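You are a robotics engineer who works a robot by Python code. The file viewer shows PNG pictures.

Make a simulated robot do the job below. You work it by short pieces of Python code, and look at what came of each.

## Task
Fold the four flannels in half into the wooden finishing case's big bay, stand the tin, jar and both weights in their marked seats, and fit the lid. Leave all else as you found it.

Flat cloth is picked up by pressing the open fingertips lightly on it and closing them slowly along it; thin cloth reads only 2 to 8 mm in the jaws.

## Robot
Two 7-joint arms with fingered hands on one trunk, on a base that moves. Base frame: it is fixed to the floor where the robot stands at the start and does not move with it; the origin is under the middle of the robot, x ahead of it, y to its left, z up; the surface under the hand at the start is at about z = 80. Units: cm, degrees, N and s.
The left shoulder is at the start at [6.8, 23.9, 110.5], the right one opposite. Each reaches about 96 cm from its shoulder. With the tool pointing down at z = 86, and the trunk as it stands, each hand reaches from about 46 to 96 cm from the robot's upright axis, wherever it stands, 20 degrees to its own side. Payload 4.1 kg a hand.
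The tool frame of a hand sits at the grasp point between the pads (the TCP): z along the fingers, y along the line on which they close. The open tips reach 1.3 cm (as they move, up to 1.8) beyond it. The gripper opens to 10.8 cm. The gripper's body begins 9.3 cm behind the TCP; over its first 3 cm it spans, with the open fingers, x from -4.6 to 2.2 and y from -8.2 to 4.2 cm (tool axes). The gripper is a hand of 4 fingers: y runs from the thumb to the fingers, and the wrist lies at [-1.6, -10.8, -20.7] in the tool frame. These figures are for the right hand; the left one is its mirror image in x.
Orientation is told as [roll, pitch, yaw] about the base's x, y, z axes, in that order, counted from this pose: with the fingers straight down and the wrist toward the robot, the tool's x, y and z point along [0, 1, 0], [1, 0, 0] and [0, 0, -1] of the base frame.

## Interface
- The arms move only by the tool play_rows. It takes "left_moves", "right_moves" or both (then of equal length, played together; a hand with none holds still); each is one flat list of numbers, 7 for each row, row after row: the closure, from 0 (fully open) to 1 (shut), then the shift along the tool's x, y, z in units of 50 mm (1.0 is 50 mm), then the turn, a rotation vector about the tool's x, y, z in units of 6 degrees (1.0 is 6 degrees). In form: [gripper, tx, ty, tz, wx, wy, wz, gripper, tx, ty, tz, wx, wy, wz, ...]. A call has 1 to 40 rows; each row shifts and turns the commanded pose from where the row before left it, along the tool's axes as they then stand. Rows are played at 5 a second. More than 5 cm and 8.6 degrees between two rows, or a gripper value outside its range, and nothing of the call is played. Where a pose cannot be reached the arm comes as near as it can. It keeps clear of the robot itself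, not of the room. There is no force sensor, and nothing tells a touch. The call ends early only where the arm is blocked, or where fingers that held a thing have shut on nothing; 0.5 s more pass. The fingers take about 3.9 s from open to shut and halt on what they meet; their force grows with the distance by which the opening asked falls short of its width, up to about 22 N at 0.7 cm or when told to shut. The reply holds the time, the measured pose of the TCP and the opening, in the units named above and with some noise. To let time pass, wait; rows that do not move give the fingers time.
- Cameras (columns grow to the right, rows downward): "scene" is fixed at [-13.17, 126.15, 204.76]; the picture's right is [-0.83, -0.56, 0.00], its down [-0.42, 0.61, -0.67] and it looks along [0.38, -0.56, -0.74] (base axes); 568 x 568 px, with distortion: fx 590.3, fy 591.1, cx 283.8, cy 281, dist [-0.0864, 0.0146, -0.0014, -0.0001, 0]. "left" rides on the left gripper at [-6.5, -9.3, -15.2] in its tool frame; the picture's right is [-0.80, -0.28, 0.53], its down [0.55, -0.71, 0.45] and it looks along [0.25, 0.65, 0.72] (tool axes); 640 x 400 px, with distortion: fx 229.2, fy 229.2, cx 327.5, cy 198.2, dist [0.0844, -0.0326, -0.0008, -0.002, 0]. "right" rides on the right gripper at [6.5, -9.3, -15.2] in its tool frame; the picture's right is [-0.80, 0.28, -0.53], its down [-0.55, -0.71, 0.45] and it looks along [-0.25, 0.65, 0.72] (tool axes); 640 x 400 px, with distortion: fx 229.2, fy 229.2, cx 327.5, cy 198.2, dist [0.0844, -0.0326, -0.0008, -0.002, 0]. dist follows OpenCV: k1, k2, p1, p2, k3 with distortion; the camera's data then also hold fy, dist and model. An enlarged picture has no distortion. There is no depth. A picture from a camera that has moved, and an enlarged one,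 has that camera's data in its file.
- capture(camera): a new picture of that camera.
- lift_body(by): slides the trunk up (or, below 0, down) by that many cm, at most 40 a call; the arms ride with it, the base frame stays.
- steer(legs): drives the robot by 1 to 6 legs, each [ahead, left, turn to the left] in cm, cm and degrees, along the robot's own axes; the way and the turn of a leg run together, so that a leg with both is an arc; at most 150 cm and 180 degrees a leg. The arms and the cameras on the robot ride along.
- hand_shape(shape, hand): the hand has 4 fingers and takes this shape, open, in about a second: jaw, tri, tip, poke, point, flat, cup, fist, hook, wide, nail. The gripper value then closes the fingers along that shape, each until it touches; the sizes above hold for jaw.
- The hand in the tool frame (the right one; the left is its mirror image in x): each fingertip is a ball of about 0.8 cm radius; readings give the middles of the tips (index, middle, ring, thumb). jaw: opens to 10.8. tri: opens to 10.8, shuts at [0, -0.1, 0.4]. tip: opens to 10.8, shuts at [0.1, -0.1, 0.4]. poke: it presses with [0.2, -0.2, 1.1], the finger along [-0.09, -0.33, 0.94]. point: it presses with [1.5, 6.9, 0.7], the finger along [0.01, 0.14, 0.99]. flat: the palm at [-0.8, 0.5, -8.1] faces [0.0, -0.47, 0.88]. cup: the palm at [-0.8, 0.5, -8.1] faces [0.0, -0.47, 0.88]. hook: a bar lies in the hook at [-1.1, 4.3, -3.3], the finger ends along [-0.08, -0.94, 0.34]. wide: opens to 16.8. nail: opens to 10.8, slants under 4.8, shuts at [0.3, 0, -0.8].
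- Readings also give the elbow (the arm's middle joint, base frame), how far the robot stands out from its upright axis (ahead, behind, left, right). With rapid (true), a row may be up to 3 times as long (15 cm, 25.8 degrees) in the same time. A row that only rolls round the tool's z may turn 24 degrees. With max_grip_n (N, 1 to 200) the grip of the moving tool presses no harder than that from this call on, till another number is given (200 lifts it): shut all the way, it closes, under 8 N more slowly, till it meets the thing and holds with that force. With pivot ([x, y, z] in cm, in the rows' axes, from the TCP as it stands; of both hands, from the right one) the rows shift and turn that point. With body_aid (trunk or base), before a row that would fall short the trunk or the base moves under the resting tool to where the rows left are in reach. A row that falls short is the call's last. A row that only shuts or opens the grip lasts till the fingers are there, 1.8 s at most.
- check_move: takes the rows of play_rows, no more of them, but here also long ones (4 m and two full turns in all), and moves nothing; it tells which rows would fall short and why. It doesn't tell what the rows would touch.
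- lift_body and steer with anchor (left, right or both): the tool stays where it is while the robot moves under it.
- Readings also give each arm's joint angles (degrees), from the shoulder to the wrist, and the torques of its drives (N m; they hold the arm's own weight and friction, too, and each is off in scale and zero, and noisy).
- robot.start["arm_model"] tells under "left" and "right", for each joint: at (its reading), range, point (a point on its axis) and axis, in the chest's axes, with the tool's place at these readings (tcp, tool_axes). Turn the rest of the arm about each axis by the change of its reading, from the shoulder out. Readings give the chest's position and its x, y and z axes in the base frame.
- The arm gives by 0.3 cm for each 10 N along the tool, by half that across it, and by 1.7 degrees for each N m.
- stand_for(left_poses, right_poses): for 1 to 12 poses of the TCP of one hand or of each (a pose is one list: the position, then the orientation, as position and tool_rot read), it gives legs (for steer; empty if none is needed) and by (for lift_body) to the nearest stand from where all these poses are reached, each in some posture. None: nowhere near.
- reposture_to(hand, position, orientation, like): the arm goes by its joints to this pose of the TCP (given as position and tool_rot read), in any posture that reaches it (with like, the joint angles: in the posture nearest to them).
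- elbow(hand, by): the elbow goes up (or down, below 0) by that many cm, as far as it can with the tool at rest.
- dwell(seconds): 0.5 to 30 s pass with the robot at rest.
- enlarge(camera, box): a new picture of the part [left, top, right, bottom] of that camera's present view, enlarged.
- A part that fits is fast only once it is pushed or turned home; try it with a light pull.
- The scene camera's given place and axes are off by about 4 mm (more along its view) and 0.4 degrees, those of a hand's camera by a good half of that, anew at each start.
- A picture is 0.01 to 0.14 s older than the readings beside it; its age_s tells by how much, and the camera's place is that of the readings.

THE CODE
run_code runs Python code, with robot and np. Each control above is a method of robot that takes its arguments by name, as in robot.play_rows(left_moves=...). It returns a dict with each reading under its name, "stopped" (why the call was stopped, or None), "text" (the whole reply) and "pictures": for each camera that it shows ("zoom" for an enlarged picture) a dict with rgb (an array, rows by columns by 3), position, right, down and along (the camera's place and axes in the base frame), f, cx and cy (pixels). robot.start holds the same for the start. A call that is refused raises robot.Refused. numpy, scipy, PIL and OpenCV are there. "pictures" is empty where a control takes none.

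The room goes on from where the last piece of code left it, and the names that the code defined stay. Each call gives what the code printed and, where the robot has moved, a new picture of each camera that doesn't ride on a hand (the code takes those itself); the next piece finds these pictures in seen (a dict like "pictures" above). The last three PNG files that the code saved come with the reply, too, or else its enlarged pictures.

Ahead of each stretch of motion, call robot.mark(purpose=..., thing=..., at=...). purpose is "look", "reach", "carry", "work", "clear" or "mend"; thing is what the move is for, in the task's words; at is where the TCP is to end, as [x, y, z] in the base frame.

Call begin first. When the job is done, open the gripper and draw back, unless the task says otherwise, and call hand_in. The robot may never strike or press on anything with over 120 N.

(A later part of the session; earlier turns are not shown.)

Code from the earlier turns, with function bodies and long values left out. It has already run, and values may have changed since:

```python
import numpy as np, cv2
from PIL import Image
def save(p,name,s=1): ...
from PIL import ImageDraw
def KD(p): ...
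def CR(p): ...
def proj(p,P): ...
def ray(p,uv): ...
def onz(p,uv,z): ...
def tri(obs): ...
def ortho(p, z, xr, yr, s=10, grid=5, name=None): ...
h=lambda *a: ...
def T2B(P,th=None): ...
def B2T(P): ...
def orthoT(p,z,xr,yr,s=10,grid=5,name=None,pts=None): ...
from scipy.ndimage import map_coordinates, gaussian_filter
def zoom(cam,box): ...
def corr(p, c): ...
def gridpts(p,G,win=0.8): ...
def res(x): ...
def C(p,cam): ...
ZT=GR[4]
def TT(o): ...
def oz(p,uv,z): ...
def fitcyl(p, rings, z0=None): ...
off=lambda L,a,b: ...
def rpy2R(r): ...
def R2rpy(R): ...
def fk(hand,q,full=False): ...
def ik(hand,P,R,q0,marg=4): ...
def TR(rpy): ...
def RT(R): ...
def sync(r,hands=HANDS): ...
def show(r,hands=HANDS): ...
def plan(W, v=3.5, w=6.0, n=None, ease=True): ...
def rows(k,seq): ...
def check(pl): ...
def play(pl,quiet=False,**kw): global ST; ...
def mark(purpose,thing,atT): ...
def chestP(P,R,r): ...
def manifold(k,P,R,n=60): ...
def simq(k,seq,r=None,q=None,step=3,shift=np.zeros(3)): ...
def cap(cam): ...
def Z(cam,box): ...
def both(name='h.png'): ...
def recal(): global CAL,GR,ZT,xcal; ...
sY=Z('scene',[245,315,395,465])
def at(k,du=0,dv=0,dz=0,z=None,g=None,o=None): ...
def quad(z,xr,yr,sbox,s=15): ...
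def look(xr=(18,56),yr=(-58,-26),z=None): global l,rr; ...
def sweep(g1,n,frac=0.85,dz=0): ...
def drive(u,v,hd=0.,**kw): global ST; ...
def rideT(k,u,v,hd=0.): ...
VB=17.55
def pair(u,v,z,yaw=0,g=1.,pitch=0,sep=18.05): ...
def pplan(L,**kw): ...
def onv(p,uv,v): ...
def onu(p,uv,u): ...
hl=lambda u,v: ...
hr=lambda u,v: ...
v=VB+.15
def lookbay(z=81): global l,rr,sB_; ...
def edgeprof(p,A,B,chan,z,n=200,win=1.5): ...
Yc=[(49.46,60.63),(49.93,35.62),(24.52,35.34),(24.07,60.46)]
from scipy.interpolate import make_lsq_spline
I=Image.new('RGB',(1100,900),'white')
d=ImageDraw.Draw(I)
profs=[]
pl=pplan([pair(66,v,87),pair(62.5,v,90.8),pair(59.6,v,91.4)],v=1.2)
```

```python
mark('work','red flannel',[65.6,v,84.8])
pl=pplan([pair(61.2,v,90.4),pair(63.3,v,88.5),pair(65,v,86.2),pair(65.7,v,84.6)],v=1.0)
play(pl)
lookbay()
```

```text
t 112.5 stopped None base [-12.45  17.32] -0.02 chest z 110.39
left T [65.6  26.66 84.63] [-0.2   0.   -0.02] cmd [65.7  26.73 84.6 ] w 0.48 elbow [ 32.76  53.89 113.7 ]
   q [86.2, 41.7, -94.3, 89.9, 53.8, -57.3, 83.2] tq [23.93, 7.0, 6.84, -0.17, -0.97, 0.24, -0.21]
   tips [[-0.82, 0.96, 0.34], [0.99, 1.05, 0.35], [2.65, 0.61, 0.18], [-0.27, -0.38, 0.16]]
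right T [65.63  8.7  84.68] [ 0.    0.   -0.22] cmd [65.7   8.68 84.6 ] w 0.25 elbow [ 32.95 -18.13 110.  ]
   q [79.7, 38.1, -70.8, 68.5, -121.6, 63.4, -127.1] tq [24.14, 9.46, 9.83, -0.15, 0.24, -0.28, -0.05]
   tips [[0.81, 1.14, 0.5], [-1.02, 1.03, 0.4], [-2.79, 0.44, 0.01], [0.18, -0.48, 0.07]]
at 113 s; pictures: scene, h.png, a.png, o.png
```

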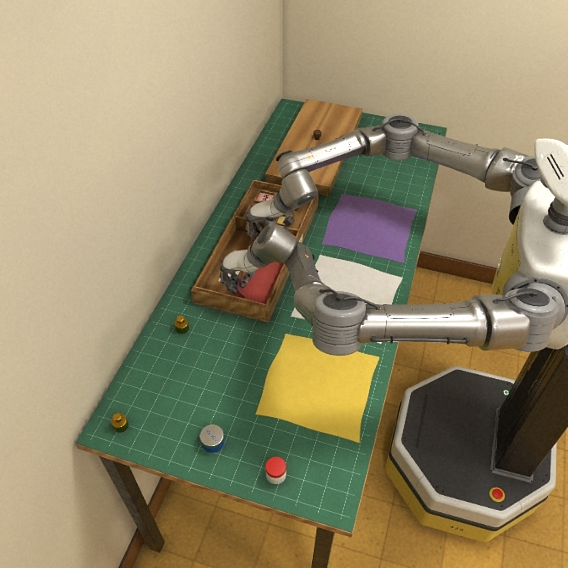

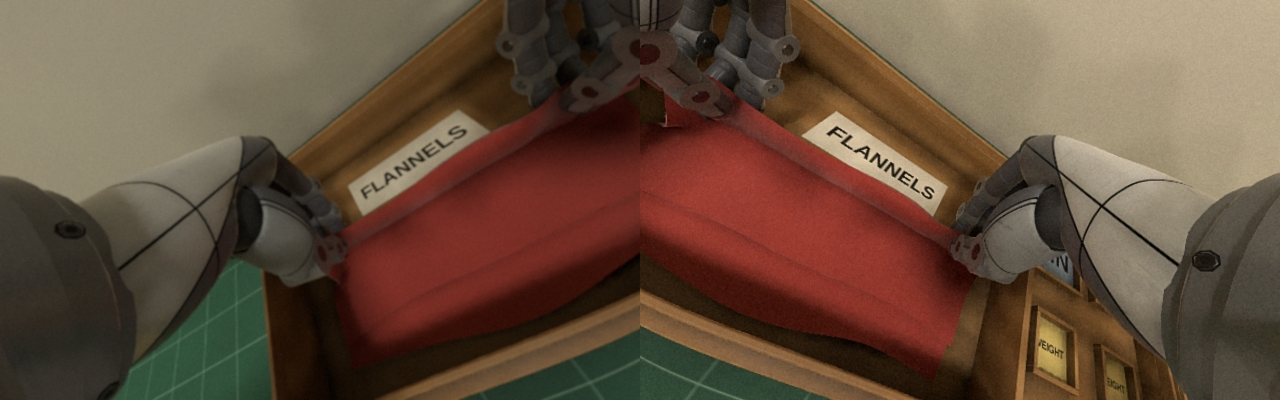

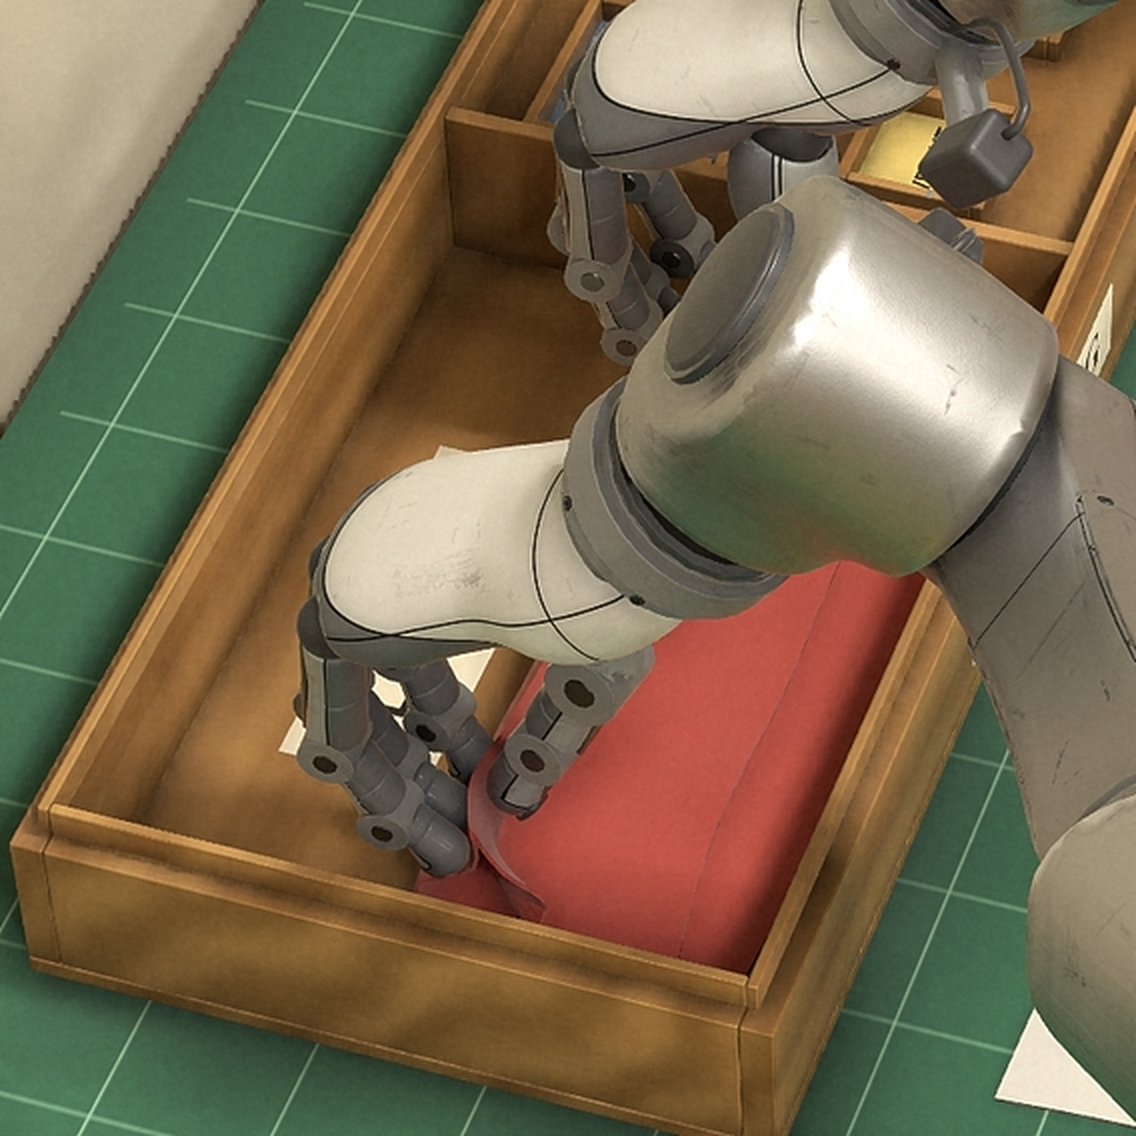

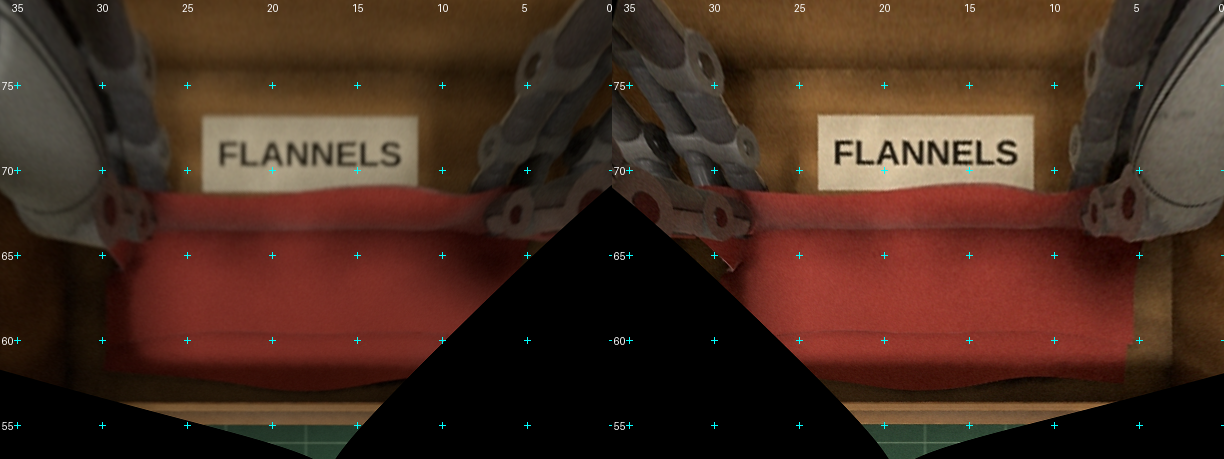

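```python
mark('clear','red flannel',[68.6,v,84.2])
pl=pplan([pair(68.6,v,84.2,g=0.58)],n=9,ease=False)
play(pl)
lookbay()
```

```text
t 115.0 stopped None base [-12.45  17.32] -0.02 chest z 110.46
left T [68.56 26.66 84.24] [-0.2   0.1  -0.02] cmd [68.6  26.73 84.2 ] w 4.26 elbow [ 33.41  51.83 113.3 ]
   q [86.5, 38.4, -95.0, 81.9, 56.9, -54.2, 78.7] tq [24.73, 7.99, 6.54, -0.11, -0.99, 0.19, -0.12]
   tips [[-0.86, 2.97, 0.36], [1.0, 3.01, 0.38], [2.8, 2.96, 0.13], [0.24, -3.0, 0.28]]
right T [68.48  8.73 84.3 ] [ 0.    0.   -0.12] cmd [68.6   8.68 84.2 ] w 4.06 elbow [ 33.56 -16.01 109.5 ]
   q [79.9, 34.8, -70.2, 59.8, -120.1, 60.7, -132.5] tq [24.85, 9.27, 8.71, -0.82, 0.37, -0.43, -0.17]
   tips [[0.78, 2.87, 0.44], [-1.01, 3.02, 0.31], [-2.85, 3.03, 0.02], [-0.21, -2.99, 0.27]]
at 115 s; pictures: scene, h.png, a.png, o.png
```

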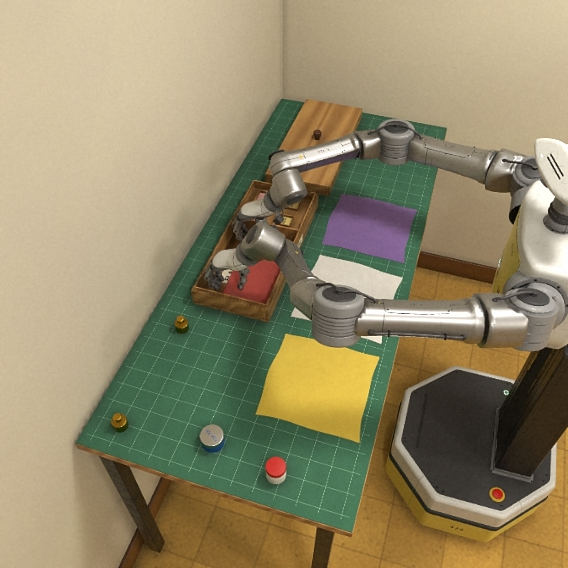

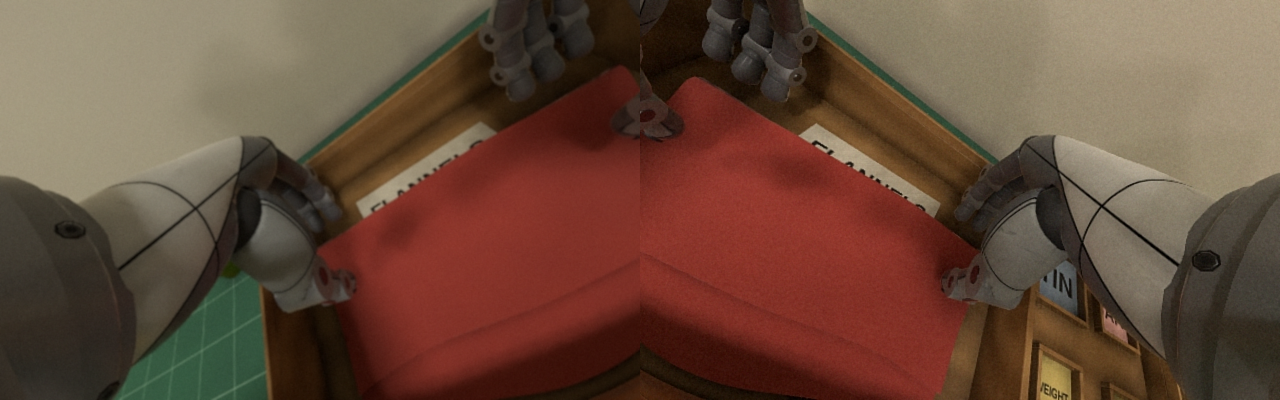

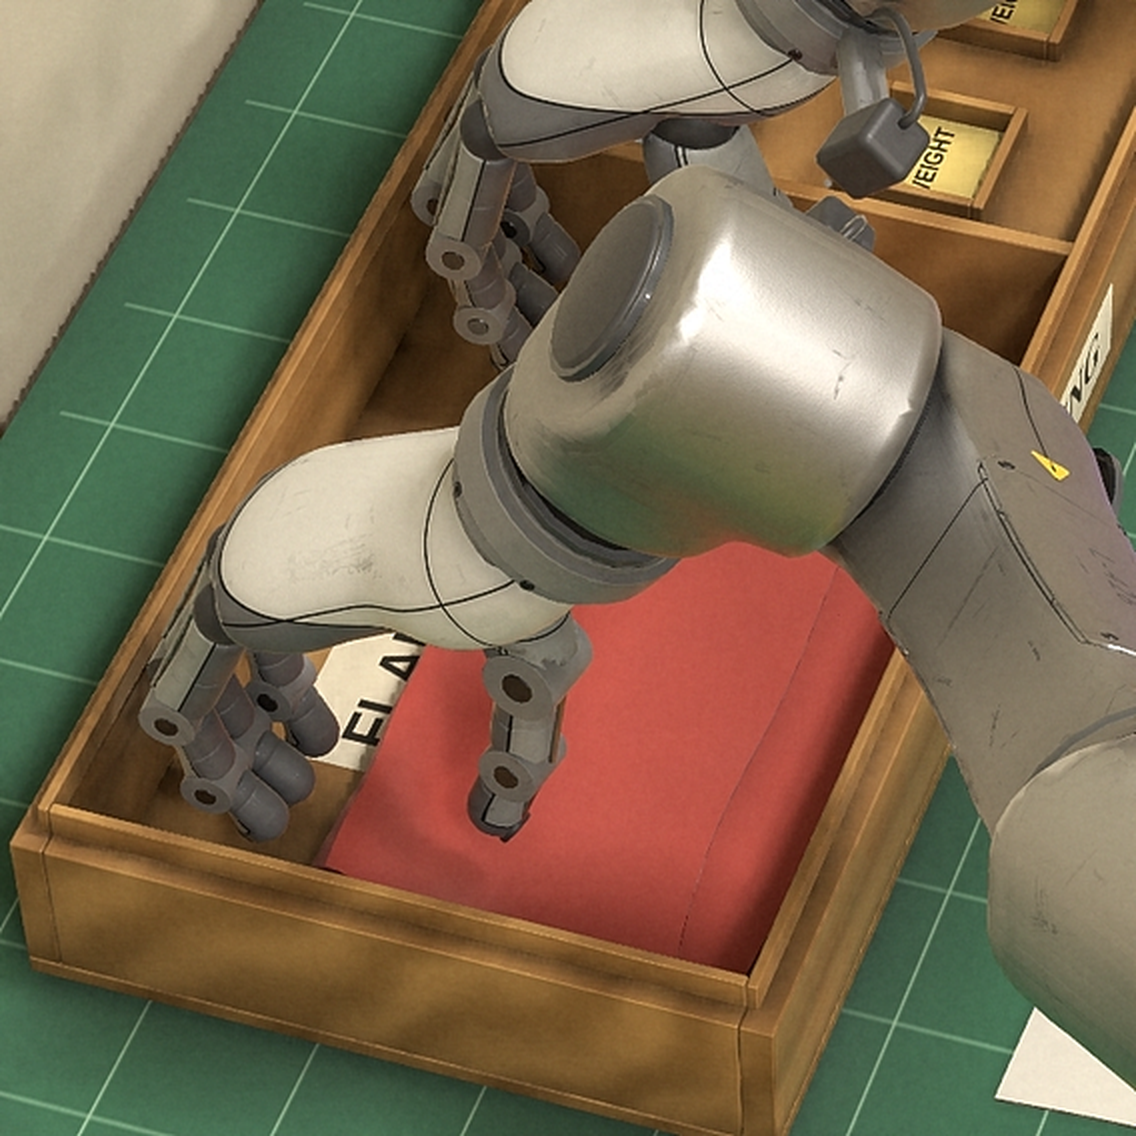

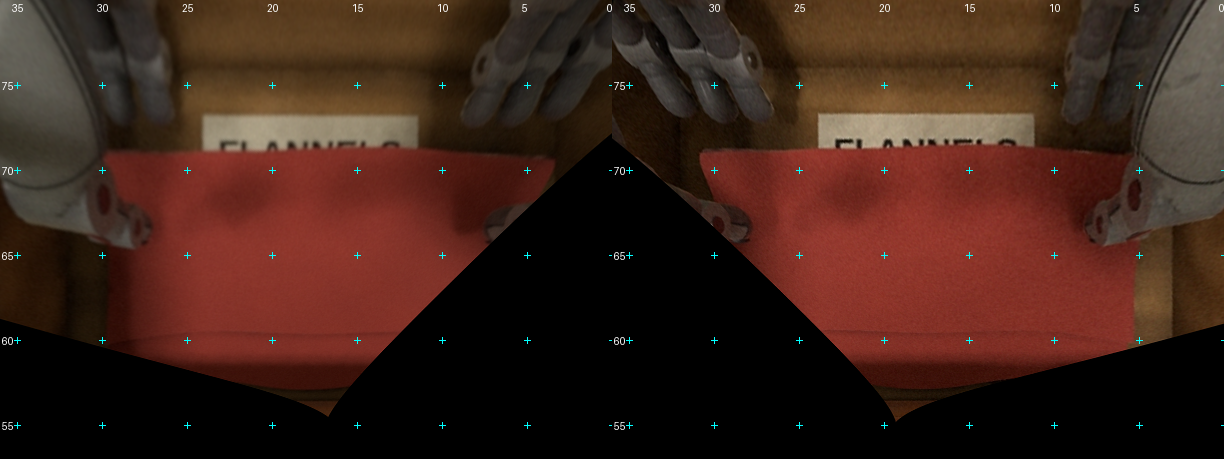

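```python
GA=0.383;PIT=-1.0
mark('clear','red flannel',[66,17,91])
pl=pplan([pair(68.2,v,88.5,g=.55),pair(63,13,92.5,g=.5),pair(48,-3,92,g=GA),pair(38.5,-11.3,86.5,g=GA,pitch=PIT,sep=18.2),pair(37.5,-12.15,83.5,g=GA,pitch=PIT,sep=18.2)],v=3.2)
r=check(pl)
def split(pl,i): return {k:s[:i] for k,s in pl.items()},{k:s[i:] for k,s in pl.items()}
if 'every row' in r['text']:
    mark('reach','purple flannel',[37.5,-12.15,83.5]);play(pl)
look((18,56),(-28,4))
sB_=Z('scene',[190,205,305,320]);save(sB_,'b.png',2)
```

```text
every row is in reach
left fingertips at the last pose, as now bent (base frame): [[40.0, 7.5, 83.2], [39.4, 9.3, 83.2], [38.9, 11.0, 83.5], [33.9, 6.8, 83.2]]
right fingertips at the last pose, as now bent (base frame): [[44.4, -8.2, 83.3], [45.0, -10.0, 83.3], [45.5, -11.8, 83.7], [39.0, -10.9, 83.3]]
t 120.4 stopped None base [-12.45  17.32] -0.02 chest z 110.49
left T [37.45 -3.12 83.61] [ 0.2  -1.1   0.08] cmd [37.5  -3.05 83.5 ] w 6.64 elbow [ 33.69  30.61 114.  ]
   q [96.7, 8.0, -94.7, 108.1, 53.5, -88.6, 126.2] tq [18.35, 6.54, 6.48, 0.43, -1.15, -0.17, -0.18]
   tips [[-0.98, 4.13, 0.35], [0.97, 4.17, 0.42], [2.83, 4.16, -0.02], [0.39, -4.14, 0.3]]
right T [ 37.42 -21.2   83.68] [-0.1  -1.1  -0.12] cmd [ 37.5  -21.25  83.5 ] w 6.58 elbow [  3.89 -43.21 118.5 ]
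   q [54.0, 98.4, -67.1, 123.7, -121.9, 45.0, -122.3] tq [12.23, 14.56, 9.26, -1.06, 0.41, -0.27, -0.09]
   tips [[0.92, 4.13, 0.35], [-1.02, 4.07, 0.42], [-2.65, 4.1, -0.02], [-0.41, -4.08, 0.29]]
at 120 s; pictures: scene, a.png, h.png, b.png
```

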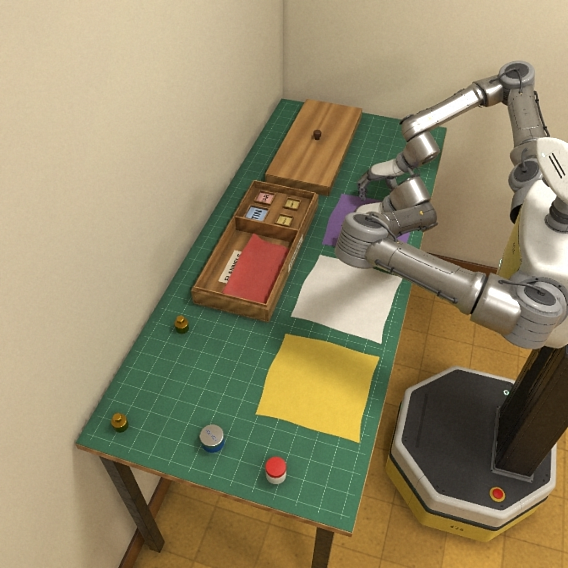

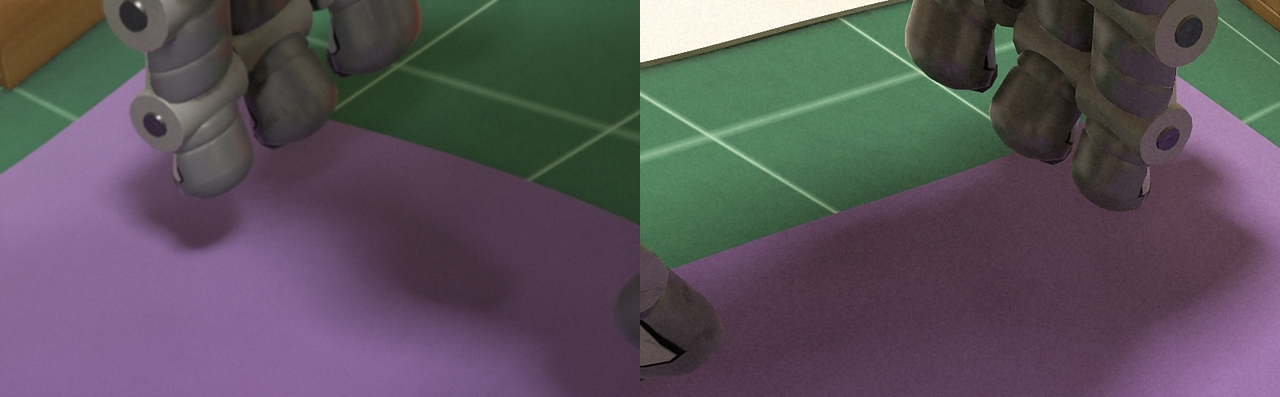

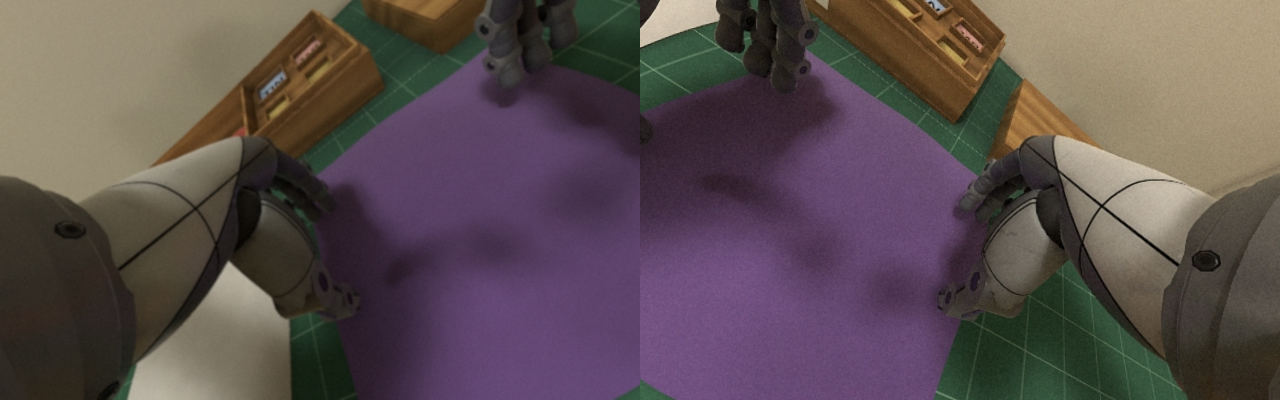

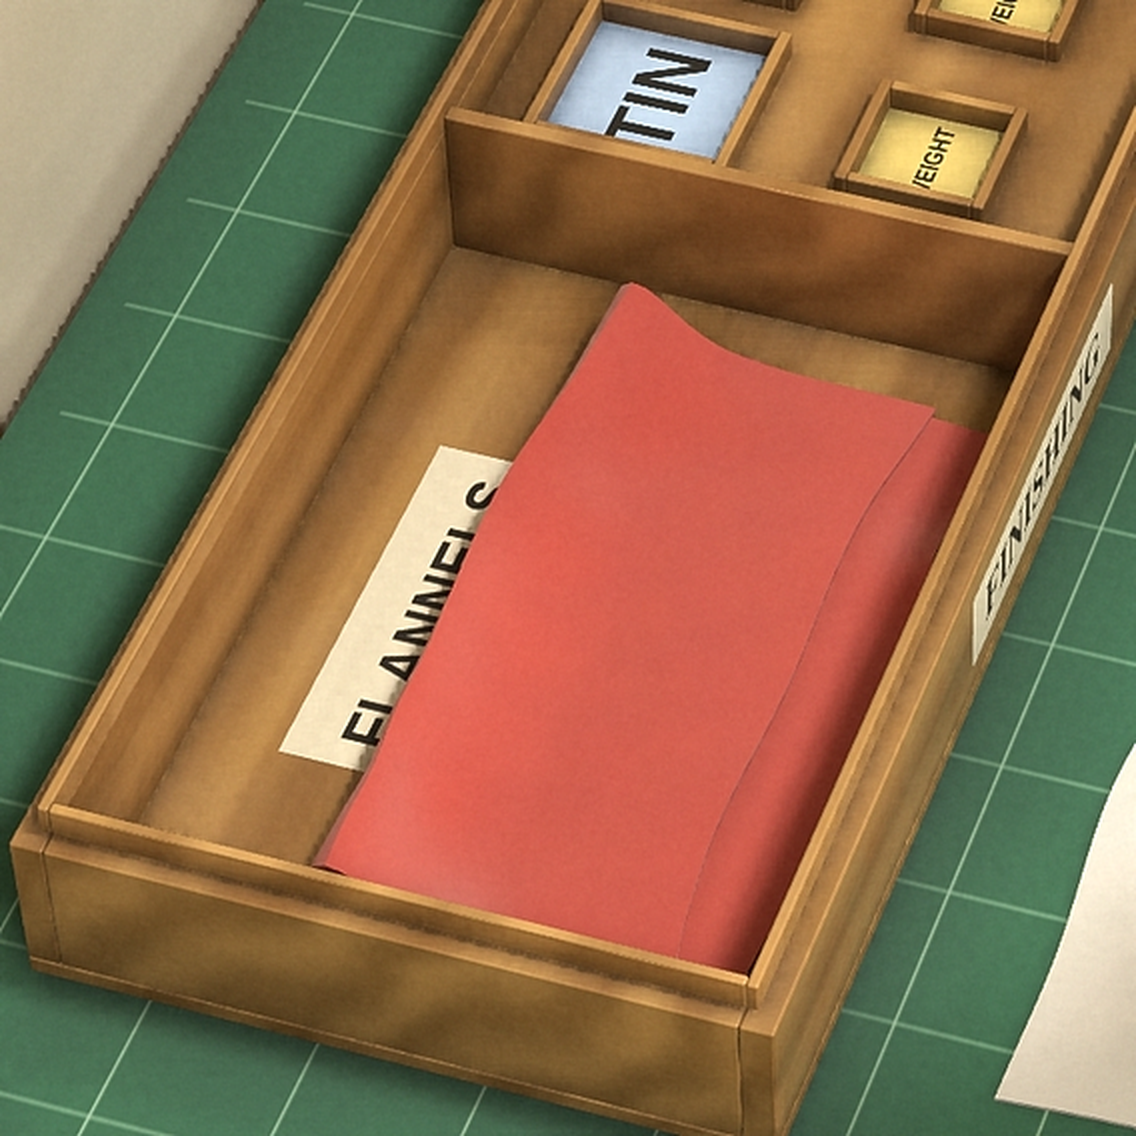

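```python
mark('reach','purple flannel',[37.55,-12.15,81.2])
r=play(pplan([pair(37.6,-12.15,81.15,g=GA,pitch=PIT,sep=18.2)],n=5))
mark('work','purple flannel',[38.7,-12.15,81.2])
r=play(sweep(0.607,8,frac=-1.0,dz=0.0))
look((18,56),(-28,4))
```

```text
t 121.7 stopped None base [-12.44  17.31] -0.02 chest z 110.51
left T [37.53 -3.12 81.35] [ 0.2  -1.    0.08] cmd [37.6  -3.05 81.15] w 6.64 elbow [ 33.7   30.29 112.7 ]
   q [95.2, 7.0, -97.1, 106.7, 51.6, -87.1, 127.0] tq [17.4, 5.99, 5.75, 0.69, -0.69, -0.11, -0.24]
   tips [[-0.98, 4.13, 0.35], [0.97, 4.17, 0.42], [2.83, 4.16, -0.02], [0.39, -4.14, 0.3]]
right T [ 37.53 -21.22  81.35] [-0.2  -1.   -0.12] cmd [ 37.6  -21.25  81.15] w 6.61 elbow [  4.74 -43.14 117.2 ]
   q [51.9, 96.2, -67.7, 122.7, -125.8, 44.3, -120.1] tq [11.36, 13.97, 7.57, -1.97, 0.59, -0.21, -0.1]
   tips [[0.92, 4.13, 0.35], [-1.02, 4.07, 0.42], [-2.65, 4.1, -0.02], [-0.41, -4.08, 0.29]]
t 123.8 stopped None base [-12.45  17.32] -0.02 chest z 110.49
left T [38.68 -3.1  81.28] [-0.2  -1.    0.08] cmd [38.8  -3.05 81.15] w 3.95 elbow [ 33.72  30.7  112.6 ]
   q [94.8, 7.6, -97.1, 105.4, 51.2, -85.8, 125.7] tq [18.16, 6.66, 6.01, 0.53, -1.03, -0.16, -0.12]
   tips [[-0.79, 2.69, 0.26], [1.09, 2.58, 0.31], [2.81, 2.38, -0.02], [0.06, -2.24, 0.22]]
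right T [ 38.67 -21.23  81.37] [-0.2  -0.9  -0.12] cmd [ 38.8  -21.25  81.15] w 4.23 elbow [  5.49 -43.05 116.7 ]
   q [52.6, 94.9, -67.6, 120.7, -124.6, 44.6, -121.7] tq [12.04, 13.24, 8.93, -1.81, 0.29, -0.5, -0.1]
   tips [[0.87, 2.73, 0.37], [-1.02, 2.72, 0.4], [-2.68, 2.67, -0.03], [-0.21, -2.97, 0.34]]
at 124 s; pictures: scene, o.png, a.png, h.png
```

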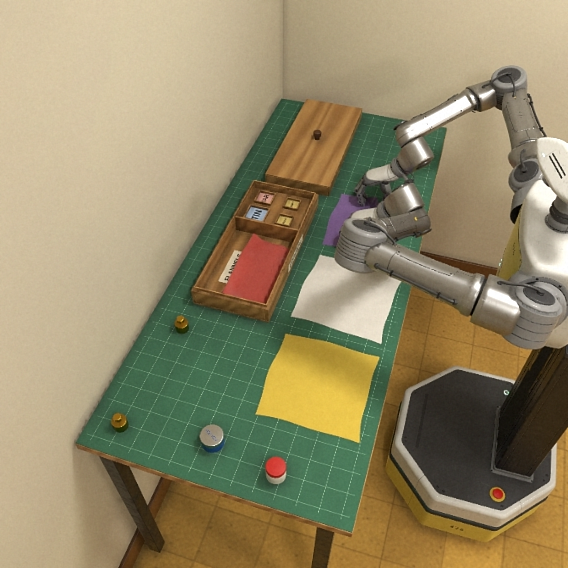

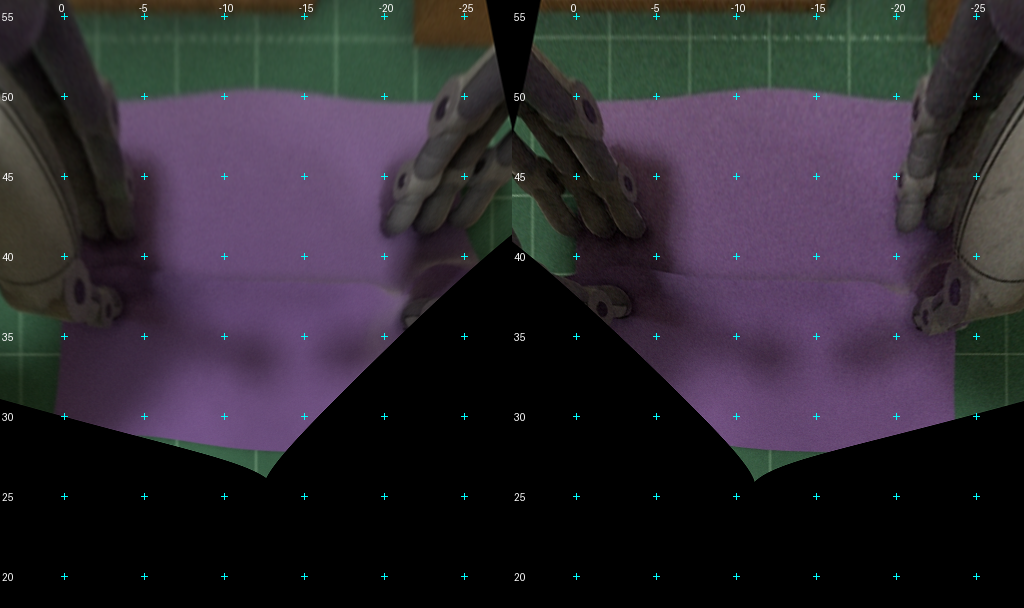

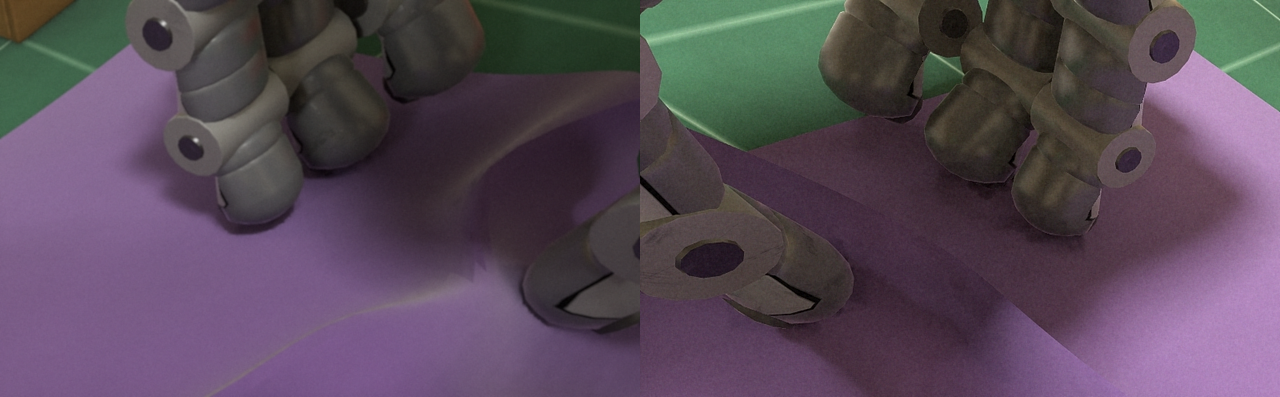

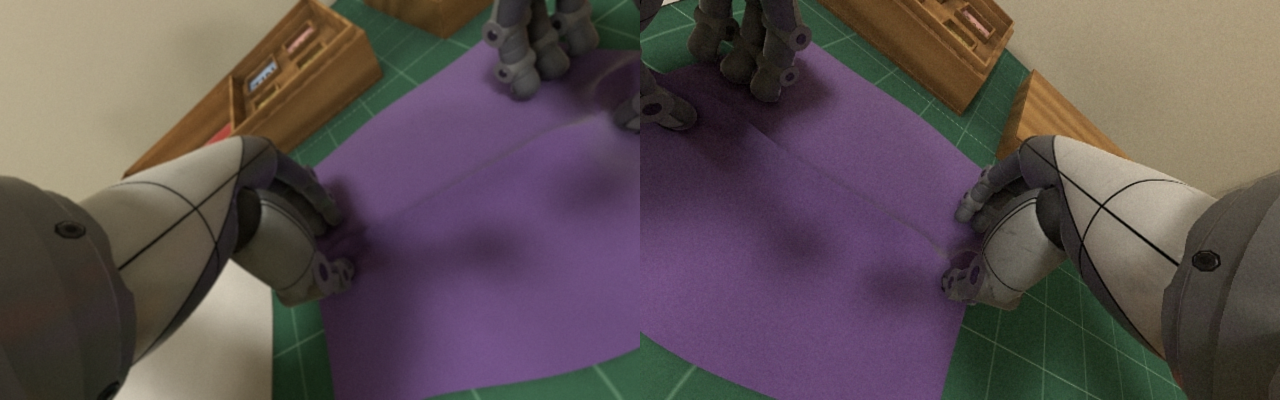

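```python
mark('work','purple flannel',[37.5,-12.15,81.2])
r=play(sweep(1.0,12,frac=0.6,dz=0.08))
look((18,56),(-28,4))
```

```text
t 126.8 stopped None base [-12.44  17.31] -0.02 chest z 110.5
left T [37.53 -3.1  81.55] [-0.3  -1.3   0.08] cmd [37.54 -3.05 81.23] w 1.04 elbow [ 33.76  30.48 112.6 ]
   q [94.9, 7.3, -96.7, 107.2, 50.9, -87.5, 127.3] tq [16.25, 4.58, 5.18, 1.81, -0.28, 0.24, -0.28]
   tips [[-0.94, 1.17, 0.41], [1.05, 1.24, 0.28], [2.81, 0.91, -0.11], [-0.15, -0.21, 0.04]]
right T [ 37.36 -21.21  81.36] [-0.1  -1.1  -0.02] cmd [ 37.54 -21.25  81.23] w 0.78 elbow [  4.52 -43.18 117.3 ]
   q [51.5, 96.5, -67.4, 123.2, -126.1, 44.2, -119.8] tq [11.32, 16.19, 7.51, -0.66, 0.47, -0.15, -0.12]
   tips [[0.89, 1.01, 0.37], [-1.05, 1.36, 0.36], [-2.79, 0.81, -0.07], [0.2, -0.39, 0.07]]
at 127 s; pictures: scene, o.png, a.png, h.png
```

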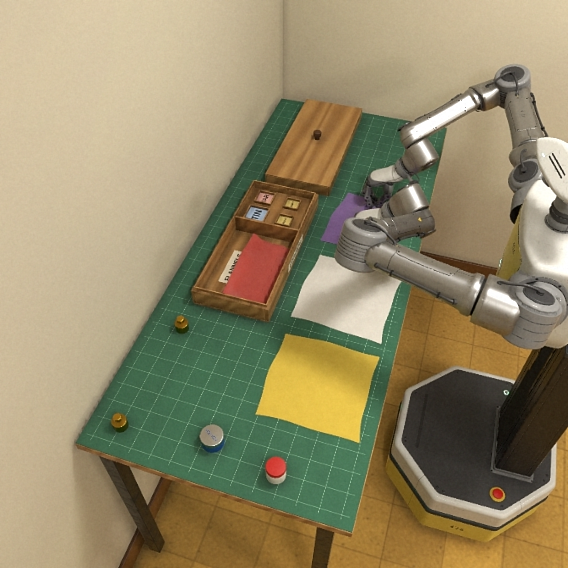

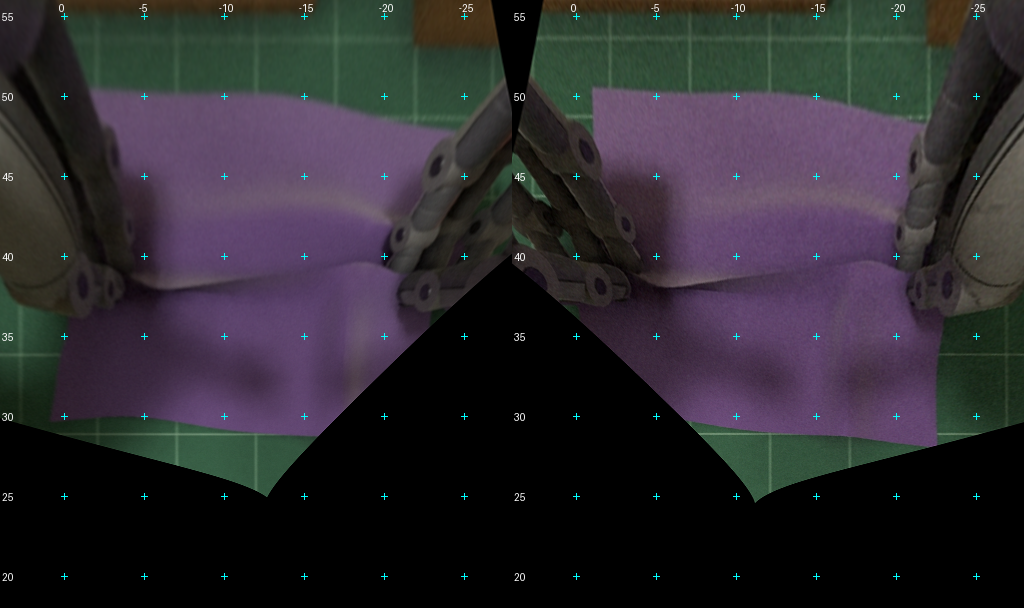

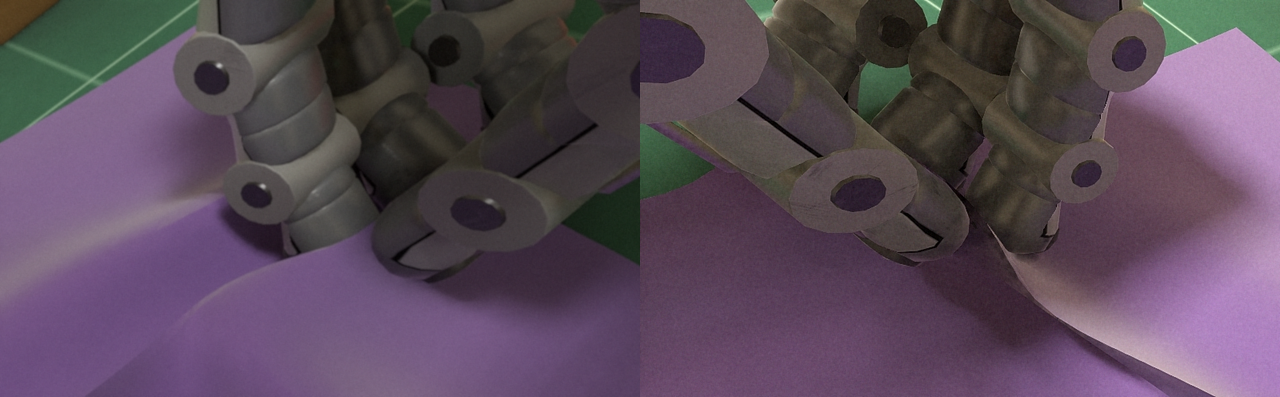

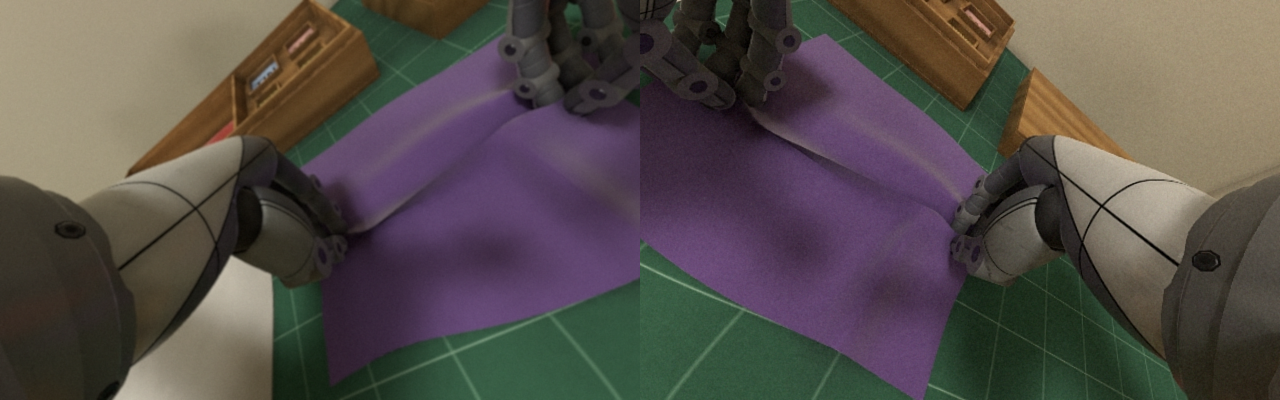

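```python
mark('carry','purple flannel',[38,-12.15,86])
r=play(pplan([pair(38,-12.15,86,pitch=-.5,sep=18.2)],n=8))
look((18,56),(-28,4))
```

```text
t 128.9 stopped None base [-12.44  17.31] -0.02 chest z 110.77
left T [37.94 -3.11 86.12] [-0.3  -0.5   0.08] cmd [38.   -3.05 86.  ] w 0.56 elbow [ 33.86  31.18 115.6 ]
   q [98.0, 9.6, -92.4, 108.6, 55.5, -88.7, 124.7] tq [18.52, 6.86, 6.44, 0.36, -1.11, -0.2, -0.12]
   tips [[-0.82, 1.07, 0.45], [1.05, 1.27, 0.38], [2.75, 0.59, 0.13], [-0.15, -0.21, 0.04]]
right T [ 37.91 -21.21  86.15] [-0.3  -0.5  -0.02] cmd [ 38.   -21.25  86.  ] w 0.59 elbow [  3.5  -43.09 119.4 ]
   q [55.4, 99.2, -65.3, 122.8, -116.7, 46.6, -126.3] tq [11.82, 14.83, 9.19, -2.57, 0.36, -0.25, -0.06]
   tips [[0.89, 1.01, 0.37], [-0.84, 1.25, 0.39], [-2.7, 0.55, 0.02], [0.23, -0.15, 0.02]]
at 129 s; pictures: scene, o.png, a.png, h.png
```

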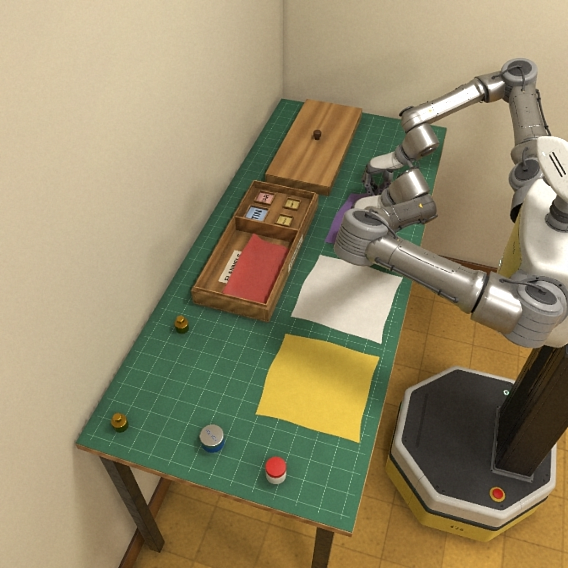

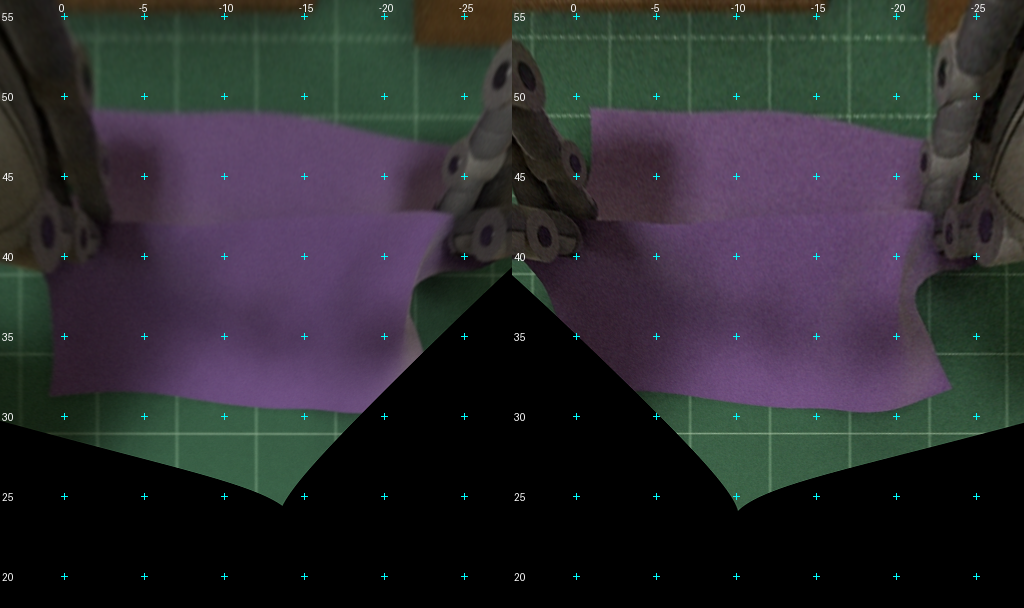

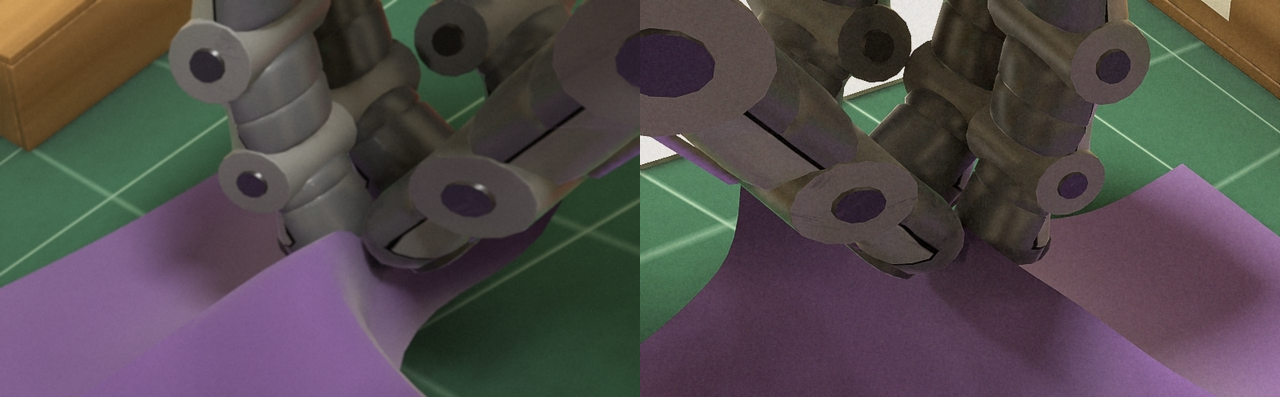

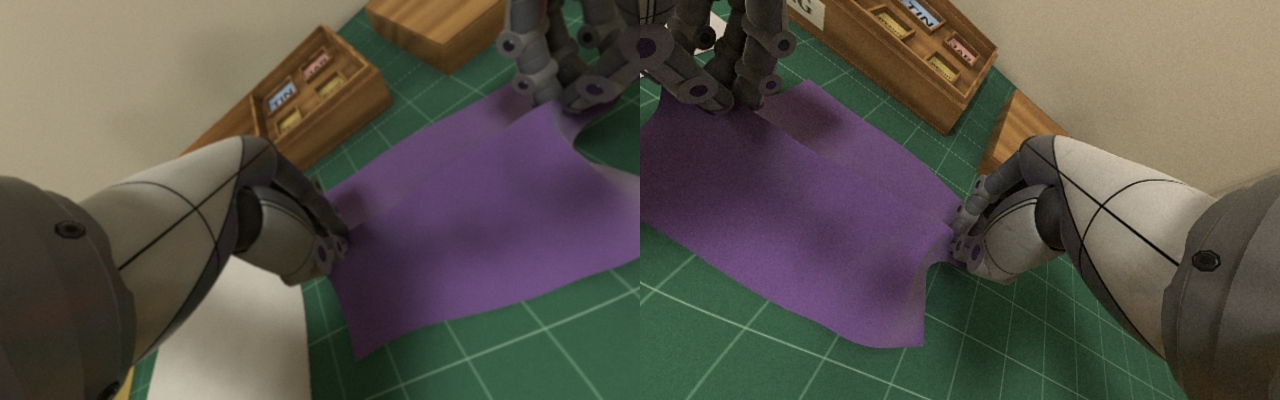

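```python
mark('carry','purple flannel',[53.5,VB,100.5])
pl=pplan([pair(39.5,-11,94,sep=18.3),pair(44,-4,99.5,sep=18.5),pair(50,9,101,sep=18.6),pair(53.5,VB,100.5,sep=18.6)],v=2.6)
r=check(pl)
if 'every row' in r['text']: play(pl)
l,rr=both();sH=Z('scene',[225,185,345,305]);save(sH,'a.png',2)
```

```text
every row is in reach
left fingertips at the last pose, as now bent (base frame): [[45.0, 40.2, 100.1], [44.6, 42.0, 100.2], [43.6, 43.5, 100.5], [43.5, 40.4, 100.6]]
right fingertips at the last pose, as now bent (base frame): [[49.6, 24.0, 100.2], [50.3, 22.4, 100.2], [50.2, 20.5, 100.6], [48.6, 23.0, 100.6]]
t 134.3 stopped None base [-12.45  17.32] -0.02 chest z 110.49
left T [ 53.37  26.86 100.58] [0.   0.1  0.08] cmd [ 53.5   26.85 100.5 ] w 0.56 elbow [ 28.38  59.96 122.8 ]
   q [96.2, 55.8, -83.5, 118.2, 64.3, -76.2, 88.6] tq [20.17, 5.82, 7.03, -0.72, -1.12, 0.08, -0.22]
   tips [[-0.82, 1.07, 0.45], [1.05, 1.27, 0.38], [2.75, 0.59, 0.13], [-0.15, -0.21, 0.04]]
right T [ 53.34   8.3  100.61] [-0.2  -0.3  -0.02] cmd [ 53.5    8.25 100.5 ] w 0.56 elbow [ 29.76 -24.07 119.  ]
   q [89.0, 51.6, -64.2, 96.5, -113.7, 83.0, -116.3] tq [21.13, 8.4, 10.58, -3.8, 0.04, -0.18, -0.1]
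   tips [[0.89, 1.01, 0.37], [-0.84, 1.25, 0.39], [-2.76, 0.49, 0.01], [0.23, -0.15, 0.02]]
at 135 s; pictures: scene, h.png, a.png
```

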